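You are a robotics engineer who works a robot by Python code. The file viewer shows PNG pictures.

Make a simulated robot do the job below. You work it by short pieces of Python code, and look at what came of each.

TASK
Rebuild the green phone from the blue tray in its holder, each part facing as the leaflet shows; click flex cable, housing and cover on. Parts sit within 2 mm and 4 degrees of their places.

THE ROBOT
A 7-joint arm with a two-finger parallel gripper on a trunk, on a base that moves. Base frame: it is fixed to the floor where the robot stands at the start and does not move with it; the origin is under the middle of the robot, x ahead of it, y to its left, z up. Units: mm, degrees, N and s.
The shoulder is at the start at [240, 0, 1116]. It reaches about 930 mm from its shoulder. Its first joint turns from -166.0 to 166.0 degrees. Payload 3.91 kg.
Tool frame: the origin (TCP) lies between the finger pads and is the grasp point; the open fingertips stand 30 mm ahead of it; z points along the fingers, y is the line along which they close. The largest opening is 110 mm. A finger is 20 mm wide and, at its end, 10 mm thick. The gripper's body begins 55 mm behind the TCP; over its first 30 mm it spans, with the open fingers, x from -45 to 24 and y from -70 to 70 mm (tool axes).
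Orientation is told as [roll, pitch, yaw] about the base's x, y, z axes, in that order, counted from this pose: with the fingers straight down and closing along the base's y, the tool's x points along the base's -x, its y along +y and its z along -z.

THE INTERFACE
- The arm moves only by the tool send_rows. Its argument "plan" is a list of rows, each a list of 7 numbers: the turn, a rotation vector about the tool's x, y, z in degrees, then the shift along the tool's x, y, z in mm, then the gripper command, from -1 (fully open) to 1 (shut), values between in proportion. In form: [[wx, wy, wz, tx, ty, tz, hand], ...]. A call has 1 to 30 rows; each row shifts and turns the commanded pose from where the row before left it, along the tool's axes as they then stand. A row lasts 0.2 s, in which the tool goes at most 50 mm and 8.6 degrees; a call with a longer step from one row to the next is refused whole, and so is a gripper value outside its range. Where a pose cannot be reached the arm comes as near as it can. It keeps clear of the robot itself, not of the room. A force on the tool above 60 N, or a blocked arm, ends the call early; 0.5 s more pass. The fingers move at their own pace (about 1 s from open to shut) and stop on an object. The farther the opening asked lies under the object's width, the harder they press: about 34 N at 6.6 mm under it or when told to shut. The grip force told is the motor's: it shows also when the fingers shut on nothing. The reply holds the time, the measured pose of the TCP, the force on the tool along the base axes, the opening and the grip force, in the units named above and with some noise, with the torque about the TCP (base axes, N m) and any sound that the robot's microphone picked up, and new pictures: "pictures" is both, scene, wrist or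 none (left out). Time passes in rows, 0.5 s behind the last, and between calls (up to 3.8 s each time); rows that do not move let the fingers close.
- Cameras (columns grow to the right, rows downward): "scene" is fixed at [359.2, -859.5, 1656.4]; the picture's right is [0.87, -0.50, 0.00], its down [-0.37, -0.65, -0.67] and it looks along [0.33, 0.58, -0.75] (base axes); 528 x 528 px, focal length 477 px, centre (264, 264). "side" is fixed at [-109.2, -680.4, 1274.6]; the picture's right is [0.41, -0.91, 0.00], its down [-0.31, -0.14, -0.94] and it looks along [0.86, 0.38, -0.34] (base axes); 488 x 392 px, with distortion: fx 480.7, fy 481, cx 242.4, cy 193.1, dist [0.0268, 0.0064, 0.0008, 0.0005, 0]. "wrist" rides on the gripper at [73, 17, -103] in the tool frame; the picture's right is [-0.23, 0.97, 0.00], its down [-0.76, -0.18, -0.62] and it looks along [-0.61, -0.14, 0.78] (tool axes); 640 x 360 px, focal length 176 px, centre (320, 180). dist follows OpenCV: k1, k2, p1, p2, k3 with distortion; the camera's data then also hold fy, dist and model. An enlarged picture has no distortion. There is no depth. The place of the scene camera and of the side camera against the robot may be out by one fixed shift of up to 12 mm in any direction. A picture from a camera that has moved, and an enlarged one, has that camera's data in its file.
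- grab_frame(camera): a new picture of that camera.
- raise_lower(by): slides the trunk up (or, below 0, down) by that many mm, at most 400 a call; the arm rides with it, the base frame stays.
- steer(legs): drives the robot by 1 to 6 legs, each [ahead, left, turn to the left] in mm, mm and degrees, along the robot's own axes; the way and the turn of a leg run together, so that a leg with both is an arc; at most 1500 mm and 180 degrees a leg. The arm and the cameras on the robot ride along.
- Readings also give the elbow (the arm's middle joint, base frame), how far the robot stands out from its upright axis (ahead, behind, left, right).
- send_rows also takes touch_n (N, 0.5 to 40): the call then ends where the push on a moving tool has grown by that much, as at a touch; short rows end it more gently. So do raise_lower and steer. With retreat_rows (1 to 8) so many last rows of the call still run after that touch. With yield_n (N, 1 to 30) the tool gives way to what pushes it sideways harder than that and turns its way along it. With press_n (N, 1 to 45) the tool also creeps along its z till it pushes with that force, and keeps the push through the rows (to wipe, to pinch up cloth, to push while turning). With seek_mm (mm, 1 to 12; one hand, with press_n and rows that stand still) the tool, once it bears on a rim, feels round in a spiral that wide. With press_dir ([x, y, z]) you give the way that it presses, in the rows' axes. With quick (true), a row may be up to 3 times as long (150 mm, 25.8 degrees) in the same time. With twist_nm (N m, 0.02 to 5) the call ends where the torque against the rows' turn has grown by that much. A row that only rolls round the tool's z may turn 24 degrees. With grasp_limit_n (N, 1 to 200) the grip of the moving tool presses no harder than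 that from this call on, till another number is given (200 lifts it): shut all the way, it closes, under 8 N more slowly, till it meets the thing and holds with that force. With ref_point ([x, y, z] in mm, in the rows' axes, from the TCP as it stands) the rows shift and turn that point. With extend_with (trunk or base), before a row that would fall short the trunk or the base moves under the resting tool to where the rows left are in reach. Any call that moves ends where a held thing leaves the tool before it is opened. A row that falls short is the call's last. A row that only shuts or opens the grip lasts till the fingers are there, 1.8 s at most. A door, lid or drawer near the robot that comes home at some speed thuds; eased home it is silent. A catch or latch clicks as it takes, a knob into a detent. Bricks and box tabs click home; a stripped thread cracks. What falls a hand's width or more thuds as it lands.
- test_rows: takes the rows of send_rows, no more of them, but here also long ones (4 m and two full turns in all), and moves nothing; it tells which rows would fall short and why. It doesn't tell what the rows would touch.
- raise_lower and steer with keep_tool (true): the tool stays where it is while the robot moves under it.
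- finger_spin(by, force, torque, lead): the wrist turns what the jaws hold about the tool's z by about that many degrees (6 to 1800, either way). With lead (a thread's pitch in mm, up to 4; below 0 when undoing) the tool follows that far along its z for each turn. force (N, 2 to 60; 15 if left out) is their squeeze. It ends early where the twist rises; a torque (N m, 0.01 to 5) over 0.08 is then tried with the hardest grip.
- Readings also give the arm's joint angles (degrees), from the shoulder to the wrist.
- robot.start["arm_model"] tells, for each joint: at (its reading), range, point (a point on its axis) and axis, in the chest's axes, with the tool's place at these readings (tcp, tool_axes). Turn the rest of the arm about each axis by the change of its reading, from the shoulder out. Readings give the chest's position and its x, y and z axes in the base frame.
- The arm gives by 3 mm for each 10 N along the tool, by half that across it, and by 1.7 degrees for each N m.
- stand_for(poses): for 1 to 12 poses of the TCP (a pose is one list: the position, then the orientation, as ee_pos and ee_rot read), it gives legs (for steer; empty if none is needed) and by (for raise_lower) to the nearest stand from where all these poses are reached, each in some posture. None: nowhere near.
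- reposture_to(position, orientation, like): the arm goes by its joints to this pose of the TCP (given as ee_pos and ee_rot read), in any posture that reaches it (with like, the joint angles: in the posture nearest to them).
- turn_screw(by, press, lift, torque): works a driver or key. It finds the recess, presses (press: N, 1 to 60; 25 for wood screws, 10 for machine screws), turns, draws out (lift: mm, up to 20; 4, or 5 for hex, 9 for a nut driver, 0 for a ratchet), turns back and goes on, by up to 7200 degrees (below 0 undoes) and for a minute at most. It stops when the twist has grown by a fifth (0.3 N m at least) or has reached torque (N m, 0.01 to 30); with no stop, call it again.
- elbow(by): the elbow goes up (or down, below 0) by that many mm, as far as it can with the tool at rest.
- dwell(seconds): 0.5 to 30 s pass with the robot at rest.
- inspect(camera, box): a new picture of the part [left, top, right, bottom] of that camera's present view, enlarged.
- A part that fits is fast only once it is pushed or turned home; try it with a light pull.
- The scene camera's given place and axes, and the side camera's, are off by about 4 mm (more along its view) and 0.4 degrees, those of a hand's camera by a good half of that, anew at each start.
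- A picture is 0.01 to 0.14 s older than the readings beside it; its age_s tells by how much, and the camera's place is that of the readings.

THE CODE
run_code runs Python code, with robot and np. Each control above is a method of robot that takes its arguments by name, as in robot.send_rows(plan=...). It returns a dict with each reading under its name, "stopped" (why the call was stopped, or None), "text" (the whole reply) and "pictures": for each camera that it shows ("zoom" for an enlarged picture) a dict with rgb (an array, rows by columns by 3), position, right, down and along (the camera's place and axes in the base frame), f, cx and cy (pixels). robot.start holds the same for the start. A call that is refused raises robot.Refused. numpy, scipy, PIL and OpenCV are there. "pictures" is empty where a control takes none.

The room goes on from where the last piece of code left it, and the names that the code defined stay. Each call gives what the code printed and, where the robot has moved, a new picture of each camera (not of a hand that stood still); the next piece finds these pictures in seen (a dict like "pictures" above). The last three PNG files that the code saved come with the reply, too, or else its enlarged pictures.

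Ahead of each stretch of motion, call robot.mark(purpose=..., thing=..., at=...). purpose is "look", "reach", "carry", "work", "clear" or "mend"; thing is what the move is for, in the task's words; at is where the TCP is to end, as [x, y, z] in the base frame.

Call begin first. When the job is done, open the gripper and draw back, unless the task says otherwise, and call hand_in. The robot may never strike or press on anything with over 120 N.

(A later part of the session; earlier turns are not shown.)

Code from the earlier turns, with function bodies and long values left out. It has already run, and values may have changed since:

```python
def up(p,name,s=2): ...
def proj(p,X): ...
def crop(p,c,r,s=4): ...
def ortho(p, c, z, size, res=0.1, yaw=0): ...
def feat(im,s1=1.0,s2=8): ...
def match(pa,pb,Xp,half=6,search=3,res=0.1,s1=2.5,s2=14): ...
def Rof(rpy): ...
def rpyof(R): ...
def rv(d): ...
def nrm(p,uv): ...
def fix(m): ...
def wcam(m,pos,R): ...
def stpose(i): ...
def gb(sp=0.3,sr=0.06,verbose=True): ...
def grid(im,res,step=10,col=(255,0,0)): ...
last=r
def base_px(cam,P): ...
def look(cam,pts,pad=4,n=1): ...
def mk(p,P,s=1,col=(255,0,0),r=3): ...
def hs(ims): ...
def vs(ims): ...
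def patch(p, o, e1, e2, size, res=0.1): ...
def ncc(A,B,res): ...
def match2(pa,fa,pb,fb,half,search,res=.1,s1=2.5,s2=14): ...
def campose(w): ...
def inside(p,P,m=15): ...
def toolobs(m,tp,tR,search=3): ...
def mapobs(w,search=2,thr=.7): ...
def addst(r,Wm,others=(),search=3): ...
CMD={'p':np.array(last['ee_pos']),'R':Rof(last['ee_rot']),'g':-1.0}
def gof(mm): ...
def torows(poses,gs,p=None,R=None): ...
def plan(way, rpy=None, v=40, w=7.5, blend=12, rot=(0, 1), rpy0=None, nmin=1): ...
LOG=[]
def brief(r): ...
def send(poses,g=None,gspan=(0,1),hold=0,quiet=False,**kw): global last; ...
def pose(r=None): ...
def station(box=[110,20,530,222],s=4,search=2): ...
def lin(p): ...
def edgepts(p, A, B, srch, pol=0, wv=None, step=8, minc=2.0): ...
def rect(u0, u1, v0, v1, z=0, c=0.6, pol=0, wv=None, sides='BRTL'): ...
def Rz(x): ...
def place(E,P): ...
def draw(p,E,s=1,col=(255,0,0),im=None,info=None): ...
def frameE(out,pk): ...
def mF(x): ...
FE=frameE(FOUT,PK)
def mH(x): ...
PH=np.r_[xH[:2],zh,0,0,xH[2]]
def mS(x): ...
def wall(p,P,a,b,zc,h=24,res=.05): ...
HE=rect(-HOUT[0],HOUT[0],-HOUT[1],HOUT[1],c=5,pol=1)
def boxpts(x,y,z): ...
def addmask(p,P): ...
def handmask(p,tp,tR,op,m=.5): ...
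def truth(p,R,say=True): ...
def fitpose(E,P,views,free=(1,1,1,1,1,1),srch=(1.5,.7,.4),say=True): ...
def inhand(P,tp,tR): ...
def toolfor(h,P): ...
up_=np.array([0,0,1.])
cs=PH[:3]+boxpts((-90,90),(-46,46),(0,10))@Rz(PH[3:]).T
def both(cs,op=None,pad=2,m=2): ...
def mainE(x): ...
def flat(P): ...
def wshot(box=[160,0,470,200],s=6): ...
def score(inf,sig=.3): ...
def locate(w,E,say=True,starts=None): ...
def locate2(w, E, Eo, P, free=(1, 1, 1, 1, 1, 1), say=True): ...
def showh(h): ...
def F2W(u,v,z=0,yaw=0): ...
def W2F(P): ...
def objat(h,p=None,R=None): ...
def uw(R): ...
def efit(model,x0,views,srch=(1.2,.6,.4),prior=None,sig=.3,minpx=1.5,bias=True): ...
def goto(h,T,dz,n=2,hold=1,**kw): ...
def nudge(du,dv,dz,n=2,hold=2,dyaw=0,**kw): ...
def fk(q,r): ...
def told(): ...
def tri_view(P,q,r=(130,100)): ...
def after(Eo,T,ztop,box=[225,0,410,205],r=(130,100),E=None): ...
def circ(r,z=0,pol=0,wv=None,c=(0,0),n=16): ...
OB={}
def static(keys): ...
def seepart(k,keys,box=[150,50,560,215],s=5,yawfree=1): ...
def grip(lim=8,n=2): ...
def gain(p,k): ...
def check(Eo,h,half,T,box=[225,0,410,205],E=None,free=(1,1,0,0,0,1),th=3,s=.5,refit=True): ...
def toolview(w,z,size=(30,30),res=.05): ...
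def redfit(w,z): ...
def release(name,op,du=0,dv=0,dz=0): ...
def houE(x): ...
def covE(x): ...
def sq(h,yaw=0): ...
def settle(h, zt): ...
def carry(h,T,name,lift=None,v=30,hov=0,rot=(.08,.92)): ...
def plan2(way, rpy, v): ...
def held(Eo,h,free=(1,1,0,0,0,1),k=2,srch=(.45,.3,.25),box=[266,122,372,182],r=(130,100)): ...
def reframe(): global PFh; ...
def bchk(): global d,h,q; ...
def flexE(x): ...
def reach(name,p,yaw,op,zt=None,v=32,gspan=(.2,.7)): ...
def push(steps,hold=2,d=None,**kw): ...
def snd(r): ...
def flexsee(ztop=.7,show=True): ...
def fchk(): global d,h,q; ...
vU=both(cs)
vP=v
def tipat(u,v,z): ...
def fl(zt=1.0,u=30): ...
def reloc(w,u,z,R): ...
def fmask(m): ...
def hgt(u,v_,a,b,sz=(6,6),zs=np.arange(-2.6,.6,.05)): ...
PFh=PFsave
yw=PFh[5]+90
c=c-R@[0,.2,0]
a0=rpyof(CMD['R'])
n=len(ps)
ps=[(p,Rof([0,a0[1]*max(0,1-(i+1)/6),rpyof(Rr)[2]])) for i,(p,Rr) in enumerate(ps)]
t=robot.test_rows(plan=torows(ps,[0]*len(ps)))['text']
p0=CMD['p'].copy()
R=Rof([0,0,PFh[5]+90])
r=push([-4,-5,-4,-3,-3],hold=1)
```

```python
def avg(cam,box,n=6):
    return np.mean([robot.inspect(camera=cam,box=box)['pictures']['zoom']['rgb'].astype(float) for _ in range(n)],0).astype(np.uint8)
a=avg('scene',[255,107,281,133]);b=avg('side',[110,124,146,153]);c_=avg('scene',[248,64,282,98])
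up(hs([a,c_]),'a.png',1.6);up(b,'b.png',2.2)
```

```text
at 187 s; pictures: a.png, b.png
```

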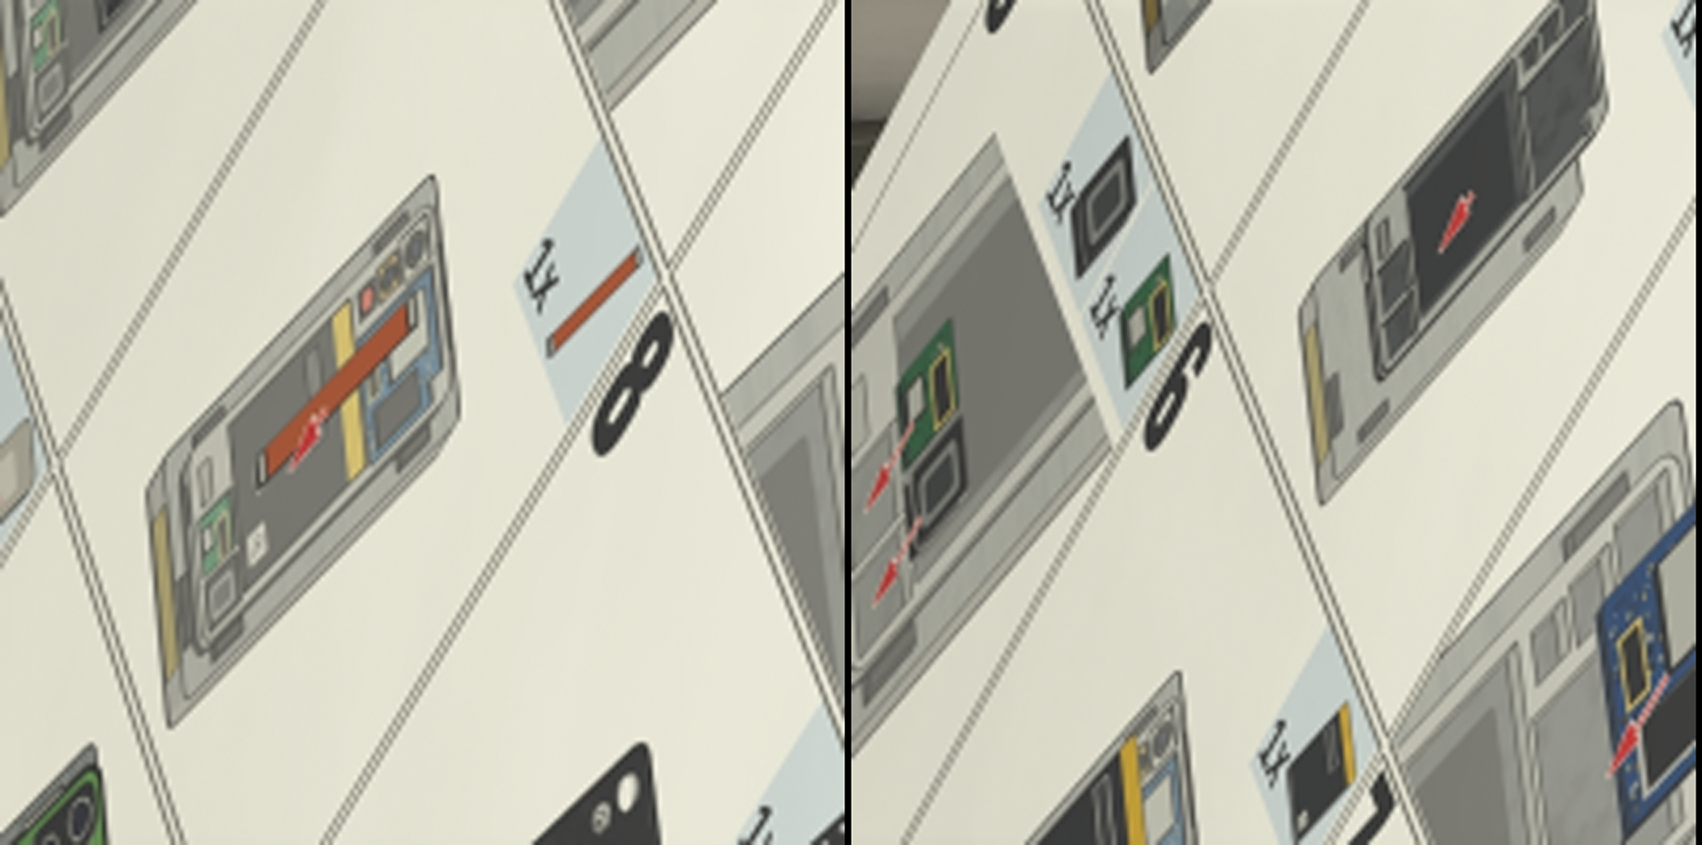

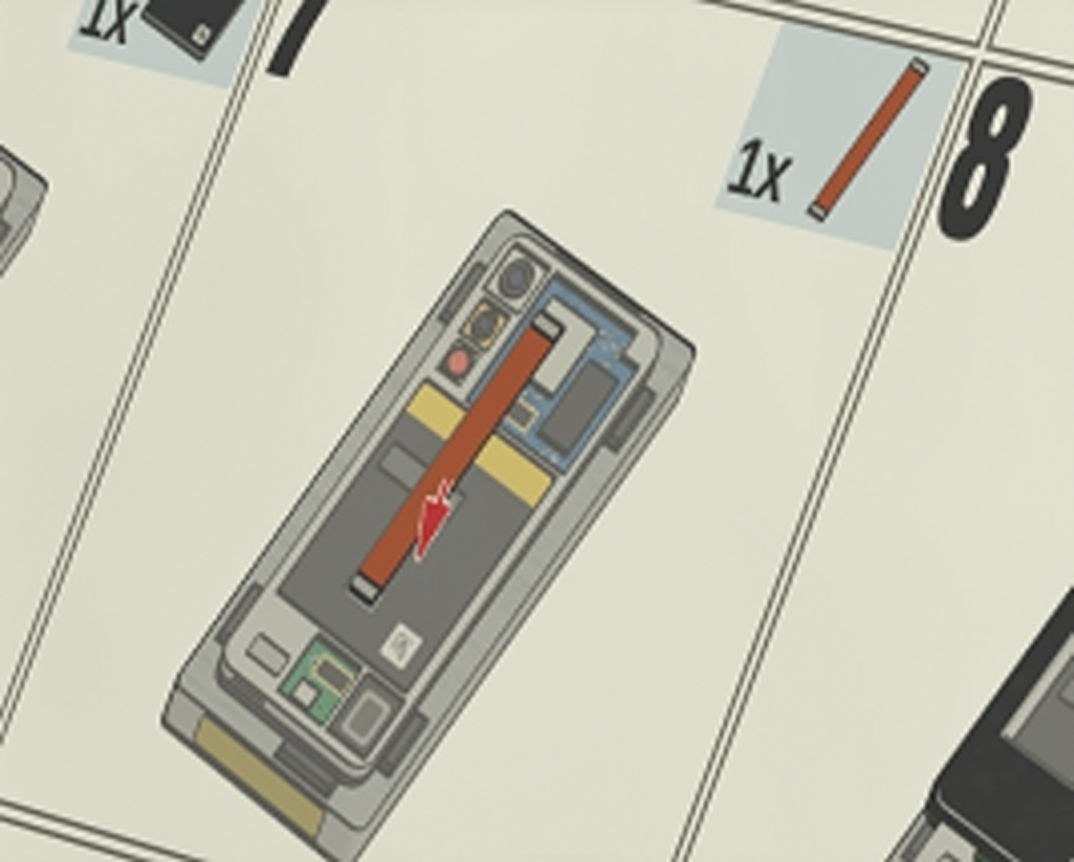

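```python
c=F2W(-12.0,-2.2,0)[:3];R=Rof([0,0,PFh[5]+90])
robot.mark(purpose='work',thing='flex cable',at=(c+up_*30.5).round(1).tolist())
r=send([(c+up_*(30.4+z),R) for z in(12,20,20,0,-19,-21,-22)],hold=5);snd(r);print(r['text'])
v=fl(.5)
if not r['stopped']:
    r=push([-6,-7,-6,-4,-3],hold=1);snd(r)
    Pv=flexsee(1.0)
```

```text
t 189.1 pos [704.4, -399.6, 905.6] rot [-0.1, 0.2, 71.7] err [-1.2  -1.64 21.21] F [-1.1, 1.0, 49.1] T [0.06, 0.33, -0.01] open 85.4 gf 0.1 stop None {'mean force': [-1.62, 1.19, 48.85], "joints allow a turn about the tool's z of": [130.0, -200.0], 'heard': 'snap'}
SOUND {'heard': 'snap'} []
time: 189.1
ee_pos: [704.4, -399.6, 905.6]
ee_rot: [-0.1, 0.2, 71.7]
ft_force: [-1.1, 1.0, 49.1]
mean force: [-1.62, 1.19, 48.85]
wrist_torque: [0.06, 0.33, -0.01]
opening: 85.4
gripper_force: 0.1
joint angles: [-53.4, 94.9, 94.8, 110.3, 86.9, 83.7, 33.2]
elbow: [583.1, -62.2, 1144.4]
joints allow a turn about the tool's z of: [130.0, -200.0]
trunk travel left (down, up): [-631.0, 51.0]
robot x, y, heading: [43.3, -160.1, -18.8]
stands out: [764.0, 340.0, 340.0, 340.0]
chest position: [168.9, -204.6, 1116.8]
chest axes: [[0.947, -0.3211, 0.0039], [0.3211, 0.947, -0.0001], [-0.0036, 0.0014, 1.0]]
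heard: snap
frame [ 0.09 -0.   -0.3   0.15 -0.02 -0.  ] flex [ -12.1    -3.95    0.1    -0.09   -0.21 -179.84] ends z (green, main) [np.float64(0.5759208959074158), np.float64(0.2181083429264845)]
t 190.4 pos [704.3, -399.4, 909.7] rot [0.2, 0.0, 71.6] err [-1.3  -1.44 -0.69] F [0.2, -0.2, 1.3] T [0.0, 0.03, 0.01] open 86.0 gf 0.0 stop None {"joints allow a turn about the tool's z of": [130.0, -210.0]}
SOUND {} []
pose [ 717.84 -399.74  875.96    0.04    0.01  -18.55] [219, 199] [0.1, 0.12] sd [0.02 0.02 0.02 0.02 0.01 0.02]
frame moved [ 0.17 -0.   -0.04  0.04  0.01 -0.01]
flex off [ 0.    0.61 -0.52 -0.39 -0.09 -0.3 ] top 0.48 tips [-11.75  -2.15   4.63]
at 190 s; pictures: scene, wrist, side, b.png
```

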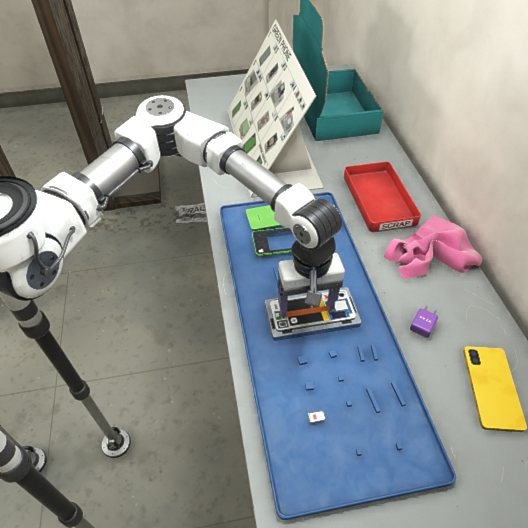

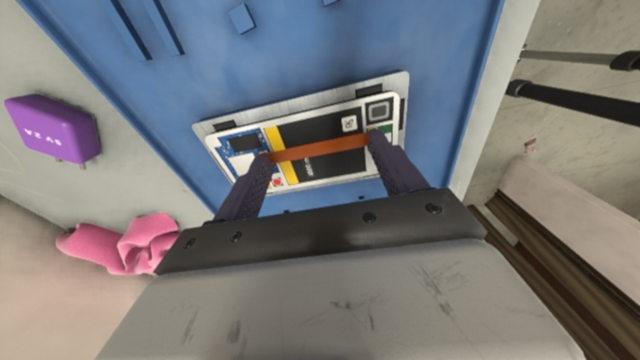

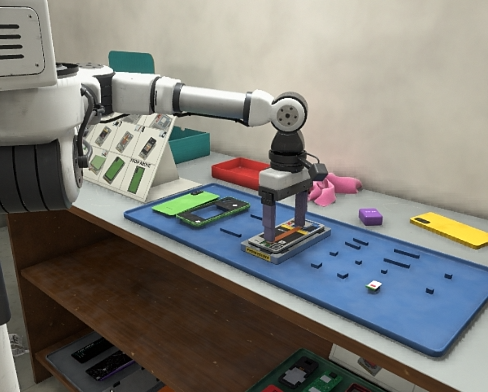

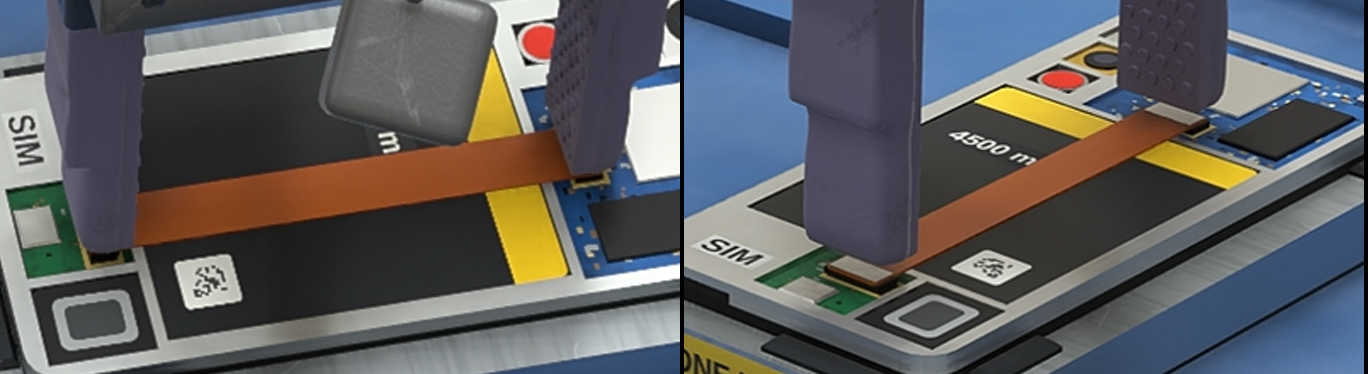

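```python
v=both(cs)
for z0 in(.5,1.1,1.7):
    Pv=fitpose(OB['flex']['E'],F2W(-12.1,-3.9,z0,180.1),v,(1,1,1,.3,1,1),srch=(.8,.5,.4));print(W2F(Pv))
q=locate(wshot([190,60,420,215]),place(FE,PFh))
for z0 in(.5,1.1,1.7):
    Pv=fitpose(OB['flex']['E'],F2W(-12.1,-3.9,z0,180.1),v+[q],(1,1,1,.3,1,1),srch=(.8,.5,.4));print(W2F(Pv))
rows=[hs([crop(gain(m,1.6),proj(m,F2W(u,-3.78,-1)[:3]),(36,36),5)['rgb'] for m in vv for u in(-60,36)]) for vv in (vP,v,vU)]
up(vs(rows),'a.png',1);up(gain(crop(q,proj(q,F2W(-12,-4)[:3]),(420,200),2),1.5)['rgb'],'b.png',1)
```

```text
pose [ 705.29 -399.1   876.66    0.06   -0.17  161.39] [52, 27] [0.12, 0.07] sd [2.84 0.96 0.07 0.19 0.23 0.2 ]
[-12.1   -3.38   0.66   0.06  -0.17 179.94]
pose [ 705.29 -399.1   876.66    0.06   -0.17  161.39] [52, 27] [0.13, 0.07] sd [2.84 0.96 0.07 0.19 0.23 0.2 ]
[-12.1   -3.39   0.66   0.06  -0.17 179.94]
pose [ 705.29 -399.1   876.66    0.06   -0.17  161.39] [52, 27] [0.12, 0.07] sd [2.84 0.96 0.07 0.19 0.23 0.2 ]
[-12.1   -3.39   0.66   0.06  -0.17 179.94]
loc [694] 670 [0.12] sd [0.01 0.01 0.01 0.01 0.01 0.  ]
pose [ 705.36 -398.9   876.48   -0.39   -0.11  161.3 ] [52, 26, 135] [0.21, 0.21, 0.09] sd [2.84 0.96 0.05 0.09 0.17 0.09]
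[-12.1   -3.17   0.48  -0.39  -0.11 179.86]
pose [ 705.36 -398.9   876.48   -0.39   -0.1   161.3 ] [52, 26, 135] [0.21, 0.21, 0.09] sd [2.84 0.96 0.05 0.09 0.17 0.09]
[-12.1   -3.17   0.48  -0.39  -0.1  179.86]
pose [ 705.36 -398.9   876.48   -0.39   -0.11  161.31] [52, 26, 135] [0.21, 0.2, 0.09] sd [2.84 0.96 0.05 0.09 0.17 0.09]
[-12.1   -3.17   0.48  -0.39  -0.11 179.86]
at 190 s; pictures: a.png, b.png
```

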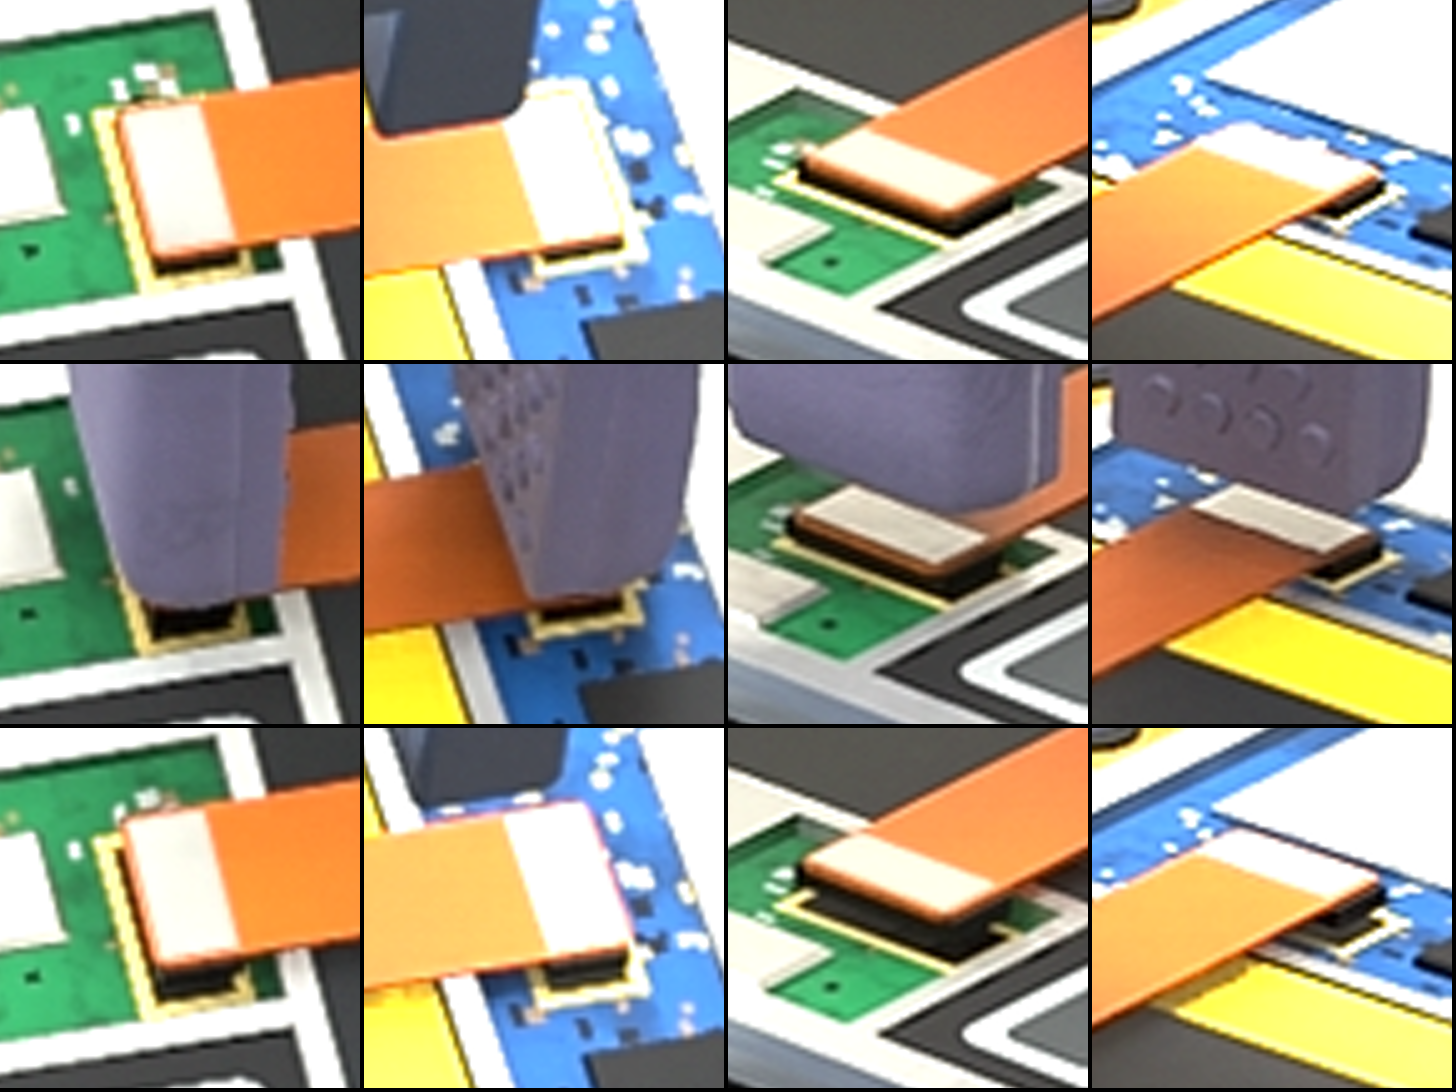

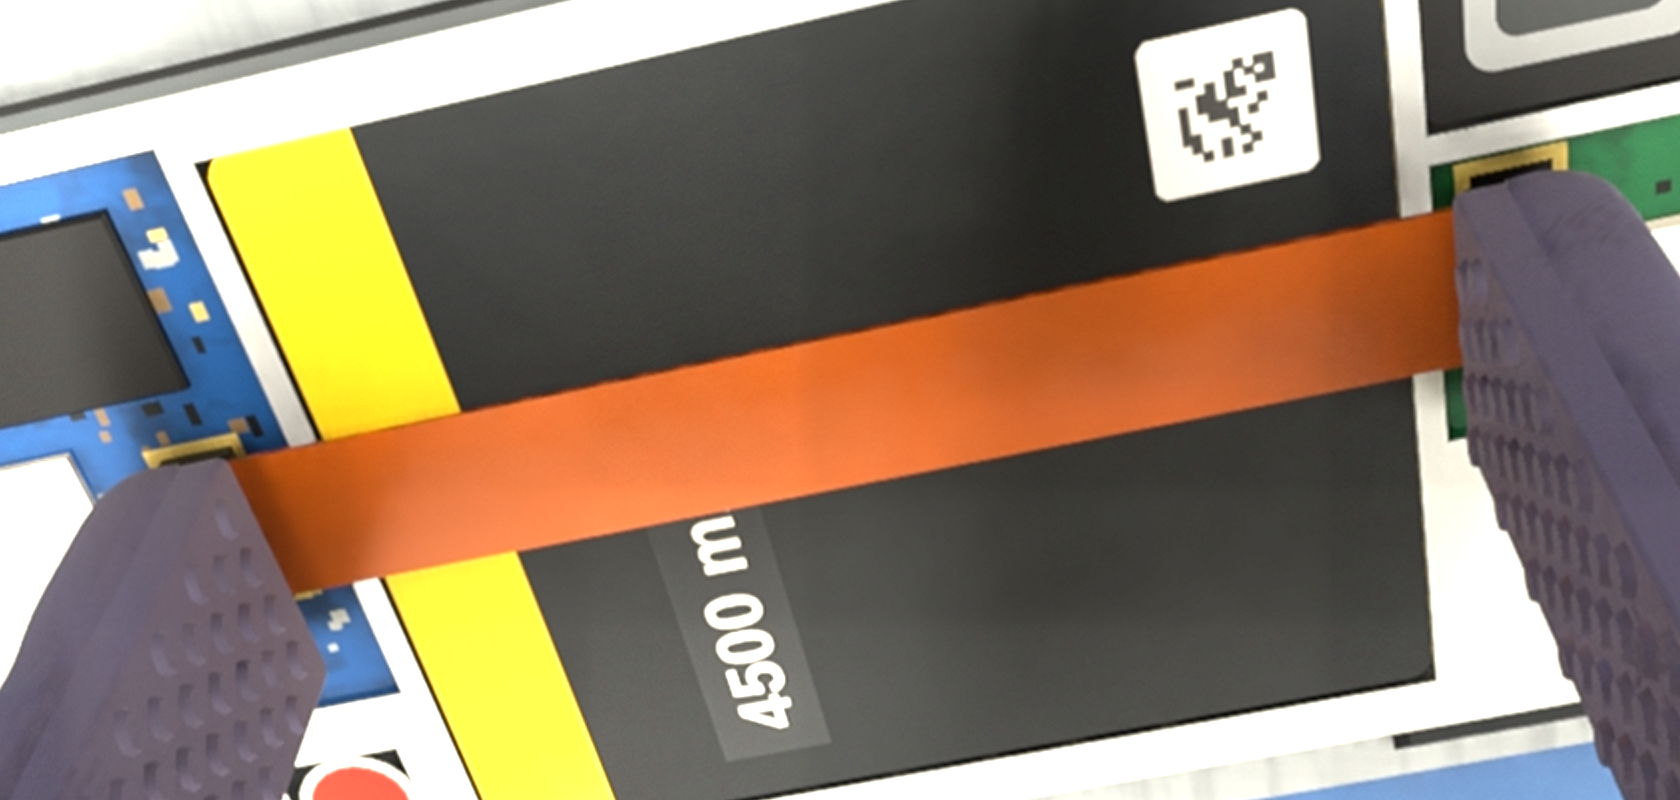

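```python
def corners(P,a,b,z=(0,)):return np.array([P[:3]+Rz(P[3:])@[i*a,j*b,k] for i in(-1,1) for j in(-1,1) for k in z])
pts=np.r_[corners(OB['hou']['P'],86,42,(-8,3)),corners(OB['cov']['P'],86,42)]
vh=both(pts)
for k in('hou','cov'):
    P=fitpose(OB[k]['E'],OB[k]['P'],vh,srch=(1.5,.7,.4));print(k,P-OB[k]['P'])
    print([(e[0].round(1).tolist(),e[1].round(1).tolist(),*e[2:]) for e in OB[k]['E']][:14],len(OB[k]['E']))
up(draw(vh[0],static(['hou','cov']),2),'a.png',1);up(vh[1]['rgb'],'b.png',2.4)
```

```text
pose [ 784.36 -202.16  867.77   -0.2     0.01  -20.58] [94, 158] [0.1, 0.15] sd [0.03 0.04 0.03 0.02 0.02 0.04]
hou [-0.17 -0.27  0.13 -0.2   0.01 -0.  ]
[([-50.0, 26.9, 0.0], [-50.0, -26.9, 0.0], 1, (-0.7, 0, 0.7)), ([-49.0, -27.9, 0.0], [22.9, -27.9, 0.0], 1, (-0.7, 0, 0.7)), ([23.9, -26.9, 0.0], [23.9, 26.9, 0.0], 1, (-0.7, 0, 0.7)), ([22.9, 27.9, 0.0], [-49.0, 27.9, 0.0], 1, (-0.7, 0, 0.7)), ([-74.4, -22.6, 0.0], [-74.4, -29.3, 0.0], 1, None), ([-73.6, -30.1, 0.0], [-66.9, -30.1, 0.0], 1, None), ([-66.1, -29.3, 0.0], [-66.1, -22.6, 0.0], 1, None), ([-66.9, -21.8, 0.0], [-73.6, -21.8, 0.0], 1, None), ([57.3, -14.5, 0.0], [57.3, -12.7, 0.0], 1, None), ([57.2, -12.5, 0.0], [56.5, -10.8, 0.0], 1, None), ([56.4, -10.7, 0.0], [55.1, -9.4, 0.0], 1, None), ([55.0, -9.2, 0.0], [53.3, -8.6, 0.0], 1, None), ([53.1, -8.5, 0.0], [51.2, -8.5, 0.0], 1, None), ([51.0, -8.6, 0.0], [49.4, -9.2, 0.0], 1, None)] 28
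pose [ 814.42 -112.94  863.2     0.02    0.05  -15.43] [55, 101] [0.1, 0.05] sd [0.05 0.05 0.03 0.02 0.02 0.04]
cov [-0.04 -0.17  0.06  0.02  0.05  0.11]
[([-81.6, 28.6, 0.0], [-81.6, -28.6, 0.0], 1, (0.5, 0.5, 0)), ([-73.6, -36.6, 0.0], [73.6, -36.6, 0.0], 1, (0.5, 0.5, 0)), ([81.6, -28.6, 0.0], [81.6, 28.6, 0.0], 1, (0.5, 0.5, 0)), ([73.6, 36.6, 0.0], [-73.6, 36.6, 0.0], 1, (0.5, 0.5, 0)), ([73.1, 23.7, 1.7], [73.1, 25.5, 1.7], -1, None), ([73.1, 25.7, 1.7], [72.4, 27.3, 1.7], -1, None), ([72.3, 27.5, 1.7], [71.1, 28.7, 1.7], -1, None), ([70.9, 28.8, 1.7], [69.3, 29.5, 1.7], -1, None), ([69.1, 29.5, 1.7], [67.4, 29.5, 1.7], -1, None), ([67.2, 29.5, 1.7], [65.6, 28.8, 1.7], -1, None), ([65.4, 28.7, 1.7], [64.2, 27.5, 1.7], -1, None), ([64.1, 27.3, 1.7], [63.4, 25.7, 1.7], -1, None), ([63.4, 25.5, 1.7], [63.4, 23.7, 1.7], -1, None), ([63.4, 23.5, 1.7], [64.1, 21.9, 1.7], -1, None)] 36
at 190 s; pictures: a.png, b.png
```

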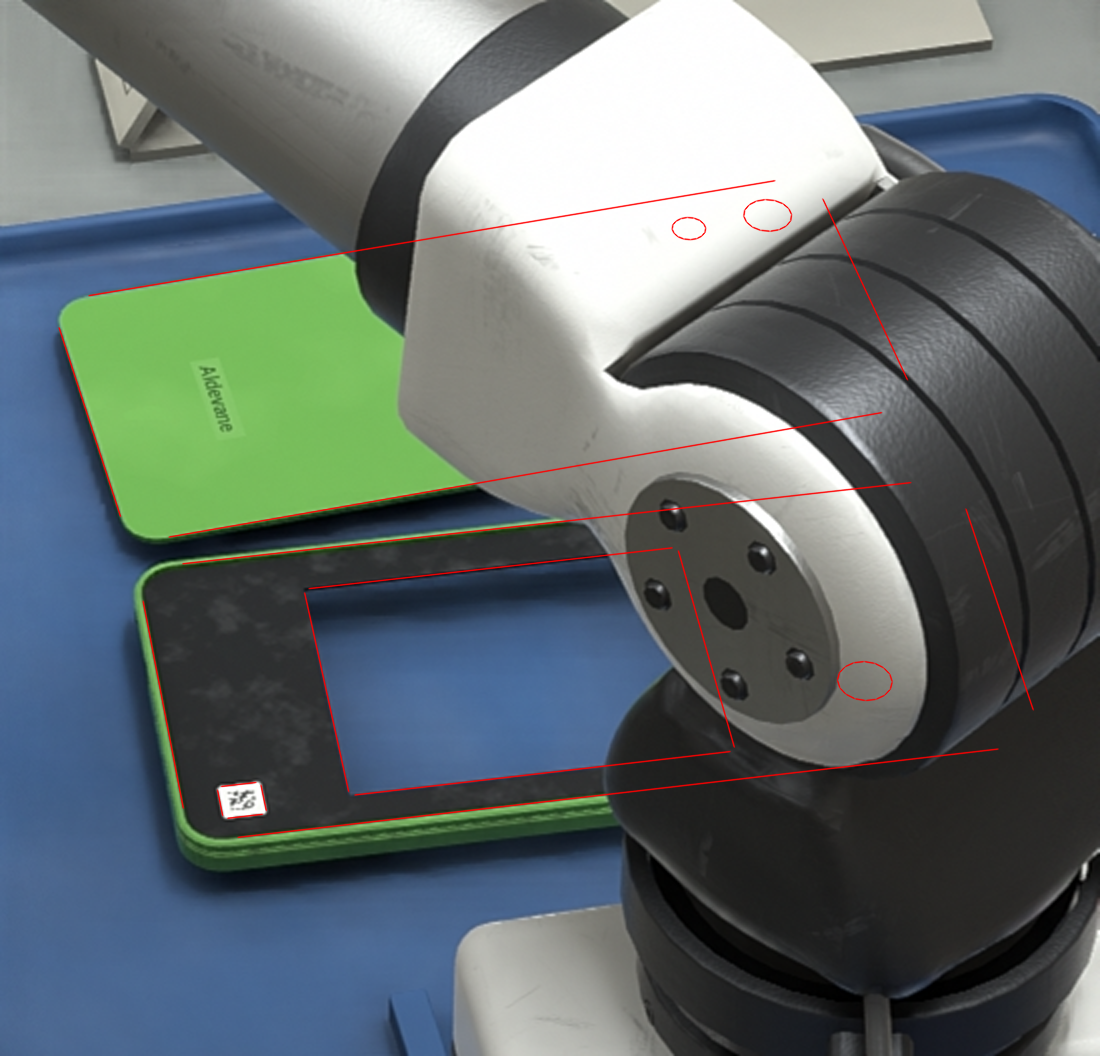

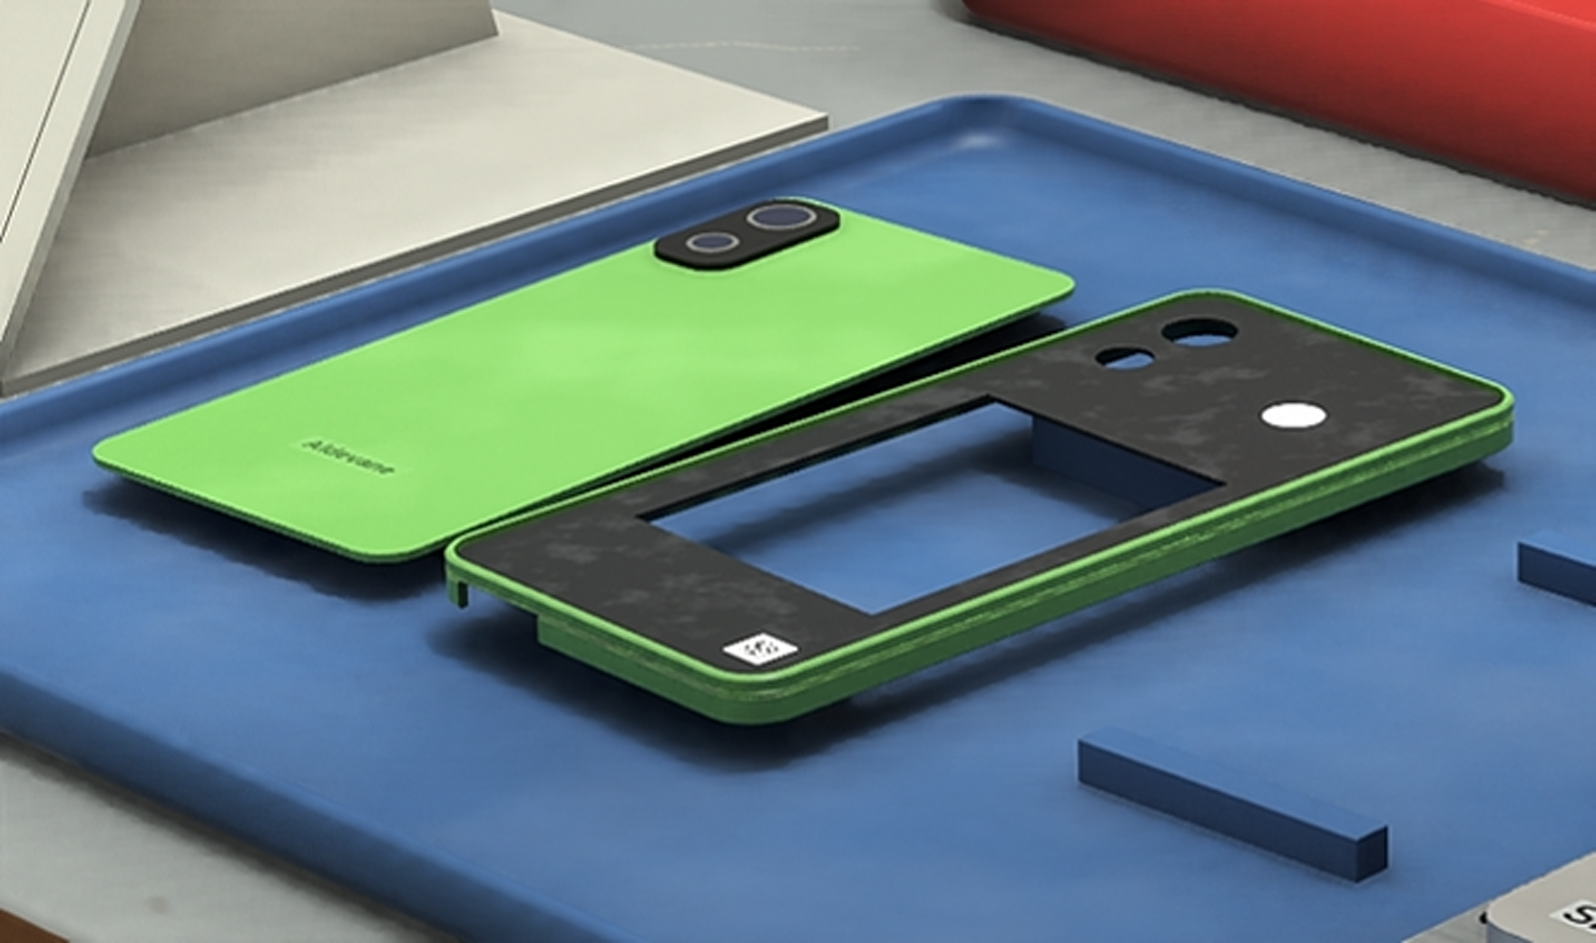

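```python
def ray(p,uv):
    d=np.array(p['along'])+np.array(p['right'])*(uv[0]-p['cx'])/p['f']+np.array(p['down'])*(uv[1]-p['cy'])/p['f'];return np.array(p['position'],float),d
def hit(p,uv,o,n):
    a,d=ray(p,uv);return a+d*((np.array(o)-a)@n)/(d@n)
sc_,sd_=seen['scene'],seen['side']
br=hit(sd_,(141,204),[0,0,853],up_);bl=hit(sc_,(228.5,111),[0,0,853],up_);e=(bl-br)/np.linalg.norm(bl-br)
tr=hit(sc_,(315.5,96),br,e);tl=hit(sc_,(275.5,20),bl,e)
for n_,x_ in zip('br bl tr tl'.split(),(br,bl,tr,tl)):print(n_,x_,W2F(np.r_[x_,0,0,0])[:3])
print('cov',W2F(OB['cov']['P']),'hou',W2F(OB['hou']['P']),'elbow',W2F(np.r_[last['elbow'],0,0,0]))
print([(e[2]['time'],W2F(np.r_[e[0],0,0,0])[:3].round(0).tolist(),W2F(np.r_[e[2]['elbow'],0,0,0])[:3].round(0).tolist()) for e in LOG if e[2]['time'] in(4.6,37.8,47.7,83.5)])
print([(e[0].round(1).tolist(),e[1].round(1).tolist(),*e[2:]) for e in OB['hou']['E']][24:])
print([(e[0].round(1).tolist(),e[1].round(1).tolist(),*e[2:]) for e in HE],PH,W2F(PH))
up(hs([sc_['rgb'],robot.start['pictures']['scene']['rgb']]),'a.png',1.5)
```

```text
br [795.69  -5.41 853.  ] [-51.68 398.61 -22.99]
bl [939.35 382.29 853.  ] [-38.85 811.88 -22.99]
tr [ 946.9   -61.44 1114.22] [109.5  393.61 238.22]
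tl [1076.44  331.49 1118.49] [107.28 807.34 242.5 ]
cov [  0.28 302.8  -12.85   0.     0.     3.02] hou [  0.26 208.79  -8.36   0.     0.    -2.02] elbow [-238.56  278.19  271.91    0.      0.     18.55]
[(4.6, [4.0, 113.0, 68.0], [-297.0, 319.0, 272.0]), (37.8, [-116.0, 146.0, 11.0], [-406.0, 363.0, 247.0]), (47.7, [120.0, 134.0, 10.0], [-218.0, 262.0, 246.0]), (83.5, [-48.0, -278.0, 10.0], [-120.0, 75.0, 248.0])]
[([-81.6, 27.8, 1.7], [-81.6, -27.8, 1.7], -1, (0, 1, 0)), ([-72.6, -36.8, 1.7], [72.6, -36.8, 1.7], -1, (0, 1, 0)), ([81.6, -27.8, 1.7], [81.6, 27.8, 1.7], -1, (0, 1, 0)), ([72.6, 36.8, 1.7], [-72.6, 36.8, 1.7], -1, (0, 1, 0))]
[([-89.3, 41.2, 0.0], [-89.3, -41.2, 0.0], 1, None), ([-84.3, -46.2, 0.0], [84.3, -46.2, 0.0], 1, None), ([89.3, -41.2, 0.0], [89.3, 41.2, 0.0], 1, None), ([84.3, 46.2, 0.0], [-84.3, 46.2, 0.0], 1, None)] [ 718.11 -399.32  868.84    0.      0.    -18.67] [ 0.12  0.49 -7.15  0.    0.   -0.12]
at 190 s; pictures: a.png
```

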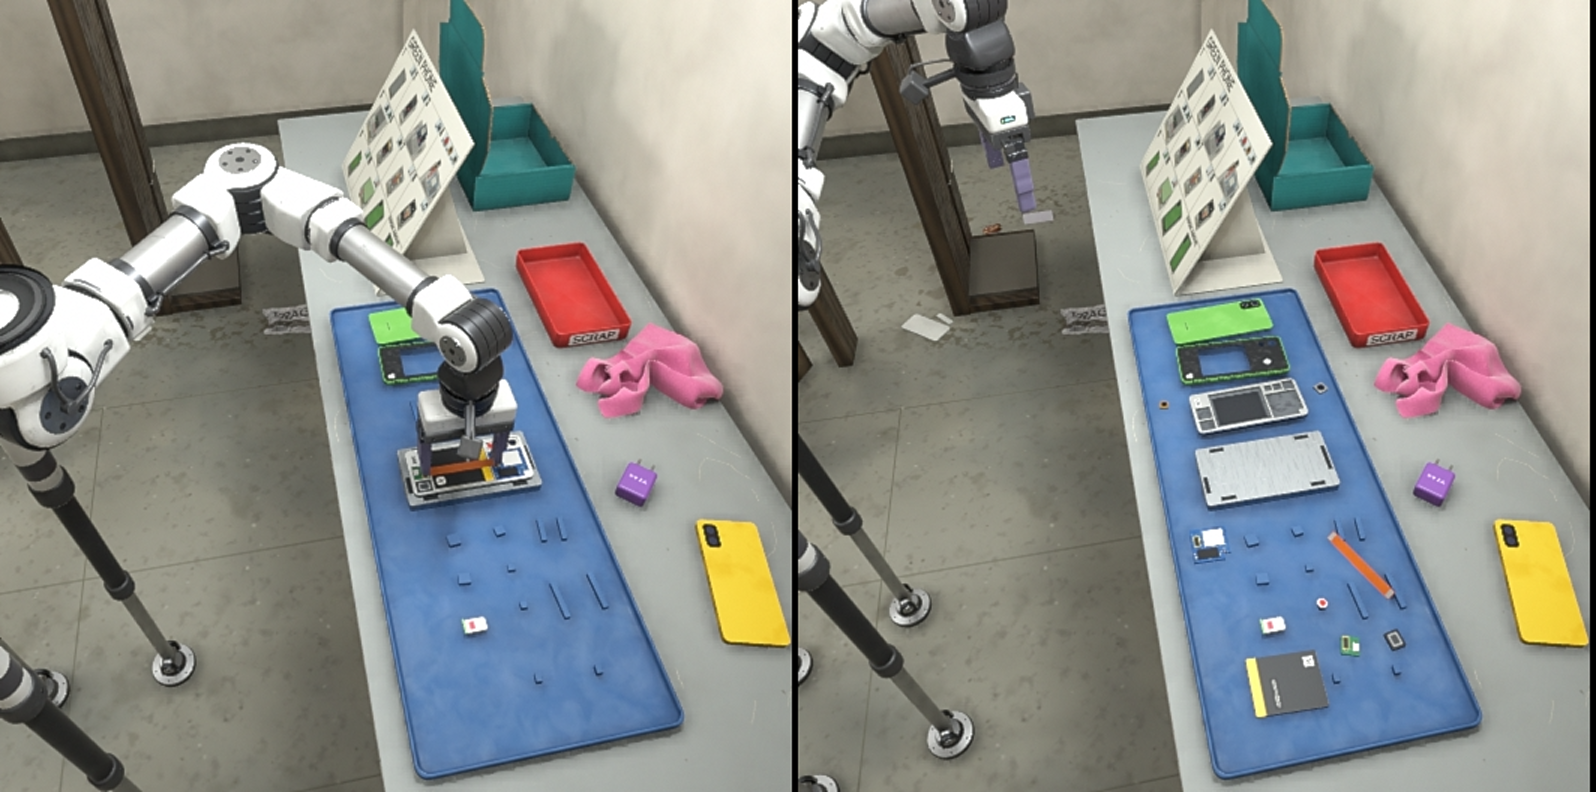

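```python
P=OB['hou']['P'];yw=P[5]+180;R=Rof([0,0,yw])
p=np.r_[P[:2],863.7+30]-R@[0,.2,0]
r=reach('housing',p,yw,85.7)
q,Ph,h=seepart('hou',['hou','cov'],box=[90,0,620,215],s=4)
```

```text
17 every row is in reach
t 194.3 pos [783.9, -202.5, 891.9] rot [0.0, -0.2, 159.4] err [-0.69 -0.8  -1.8 ] F [-0.2, 0.1, -0.4] T [0.0, -0.01, -0.01] open 86.0 gf 0.0 stop None {"joints allow a turn about the tool's z of": [190.0, -150.0]}
loc [809] 622 [0.19] sd [0.01 0.01 0.01 0.   0.01 0.  ]
true [ 783.89 -201.47  891.93] [  0.05  -0.08 159.38] vs cmd [-0.71  0.23 -1.77] [ 0.05 -0.08 -0.04] vs ee [-0.01  1.03  0.03] [ 0.05  0.12 -0.02]
pose [ 784.54 -201.87  867.63    0.     -0.    -20.61] [336] [0.26] sd [0.01 0.01 0.   0.   0.   0.01]
moved [ 0.01  0.03  0.    0.   -0.   -0.04]
in hand [ 0.78  0.12 24.3 ] [   0.05   -0.08 -180.  ]
told [-0.27 -2.1  -0.04  0.02 -0.09  0.15]
at 194 s; pictures: scene, wrist, side, a.png
```

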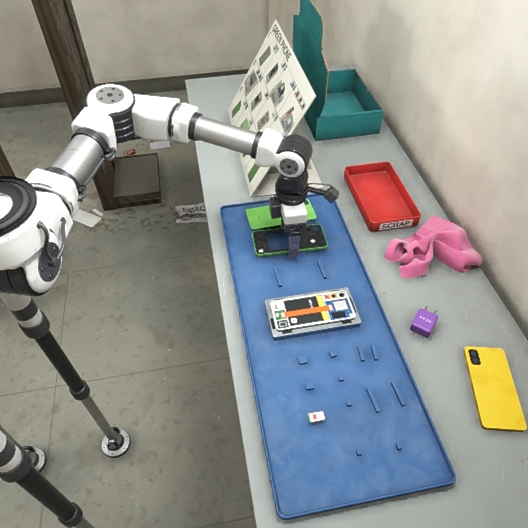

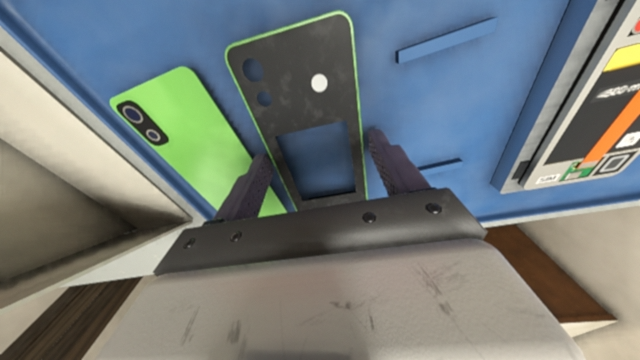

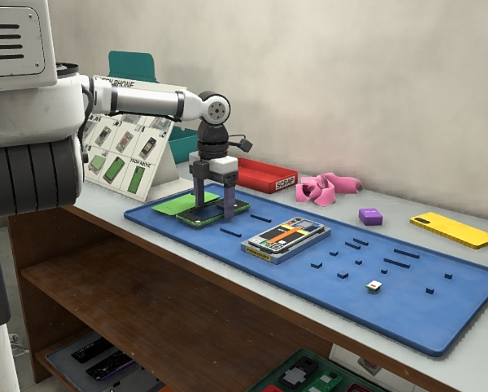

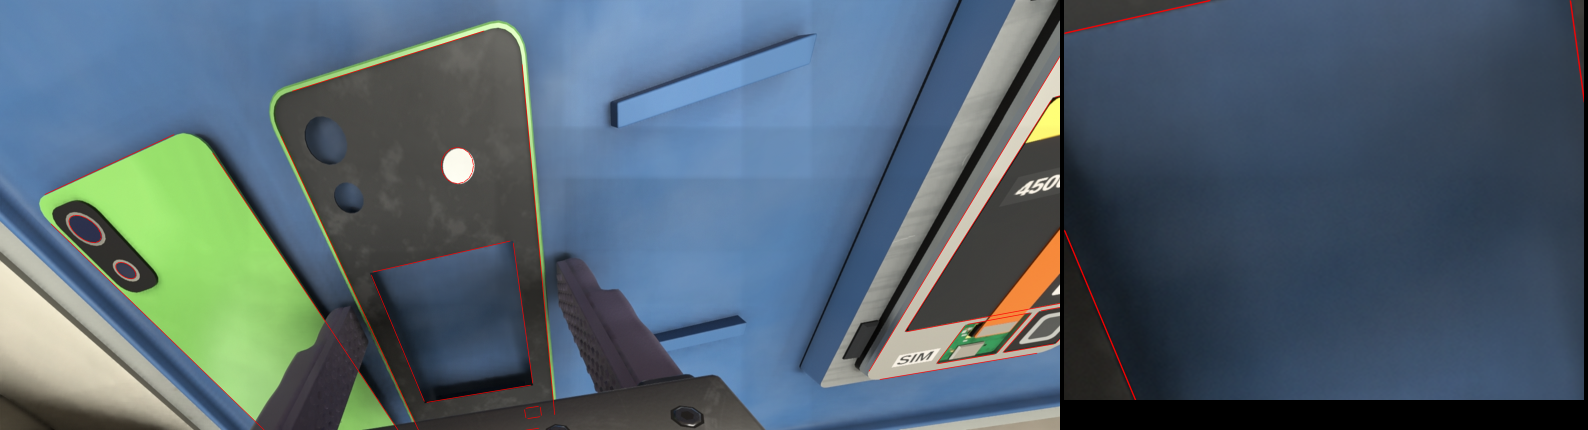

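```python
r=grip(25)
v=reframe();vF=v
Pv=fitpose(OB['flex']['E'],F2W(-12.1,-3.7,.6,180.1),v,(1,1,1,.3,1,1),srch=(.8,.5,.4));print('flex',W2F(Pv))
PH2=fitpose(HE,PH,v,(1,1,1,0,0,1),srch=(.8,.5,.4));print('holder',PH2-PH)
up(vs([crop(m,proj(m,PFh[:3]),(290,150),2.2)['rgb'] for m in v]),'b.png',1)
vh=both(corners(Ph,86,42,(-8,3)))
q=locate(wshot([100,0,400,215]),static(['hou','cov']));truth(q['tp'],q['tR'])
up(hs([grid(ortho(gain(m,1.4),Ph,Ph[2]+z,(90,180),.14,Ph[5]),.14,10) for m,z in((q,0),(vh[0],0))]),'a.png',1)
```

```text
t 195.8 pos [784.0, -202.5, 892.1] rot [0.0, -0.2, 159.4] err [ 0.11 -1.03  0.17] F [0.1, -0.3, -0.7] T [0.0, -0.01, 0.01] open 76.0 gf 20.3 stop None {'mean force': [0.22, 0.09, 0.12], "joints allow a turn about the tool's z of": [190.0, -150.0]}
pose [ 717.83 -399.78  875.96   -0.01    0.01  -18.56] [371, 296] [0.14, 0.14] sd [0.02 0.01 0.01 0.02 0.01 0.01]
frame moved [ 0.   -0.04 -0.04 -0.01  0.01 -0.  ]
pose [ 705.58 -399.09  876.58    0.15    0.1   161.14] [83, 62] [0.12, 0.13] sd [0.05 0.03 0.04 0.14 0.05 0.05]
flex [-11.83  -3.24   0.58   0.15   0.1  179.7 ]
pose [ 718.06 -399.41  868.83    0.      0.    -18.58] [172, 125] [0.06, 0.1] sd [0.02 0.02 0.02 0.   0.   0.01]
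holder [-0.05 -0.09 -0.01  0.    0.    0.09]
loc [705] 544 [0.1] sd [0.   0.01 0.01 0.   0.01 0.  ]
true [ 783.94 -201.42  891.71] [ -0.08   0.   159.39] vs cmd [ 0.05  0.05 -0.23] [-0.13  0.08  0.01] vs ee [-0.06  1.08 -0.39] [-0.08  0.2  -0.01]
at 196 s; pictures: scene, wrist, side, b.png, a.png
```

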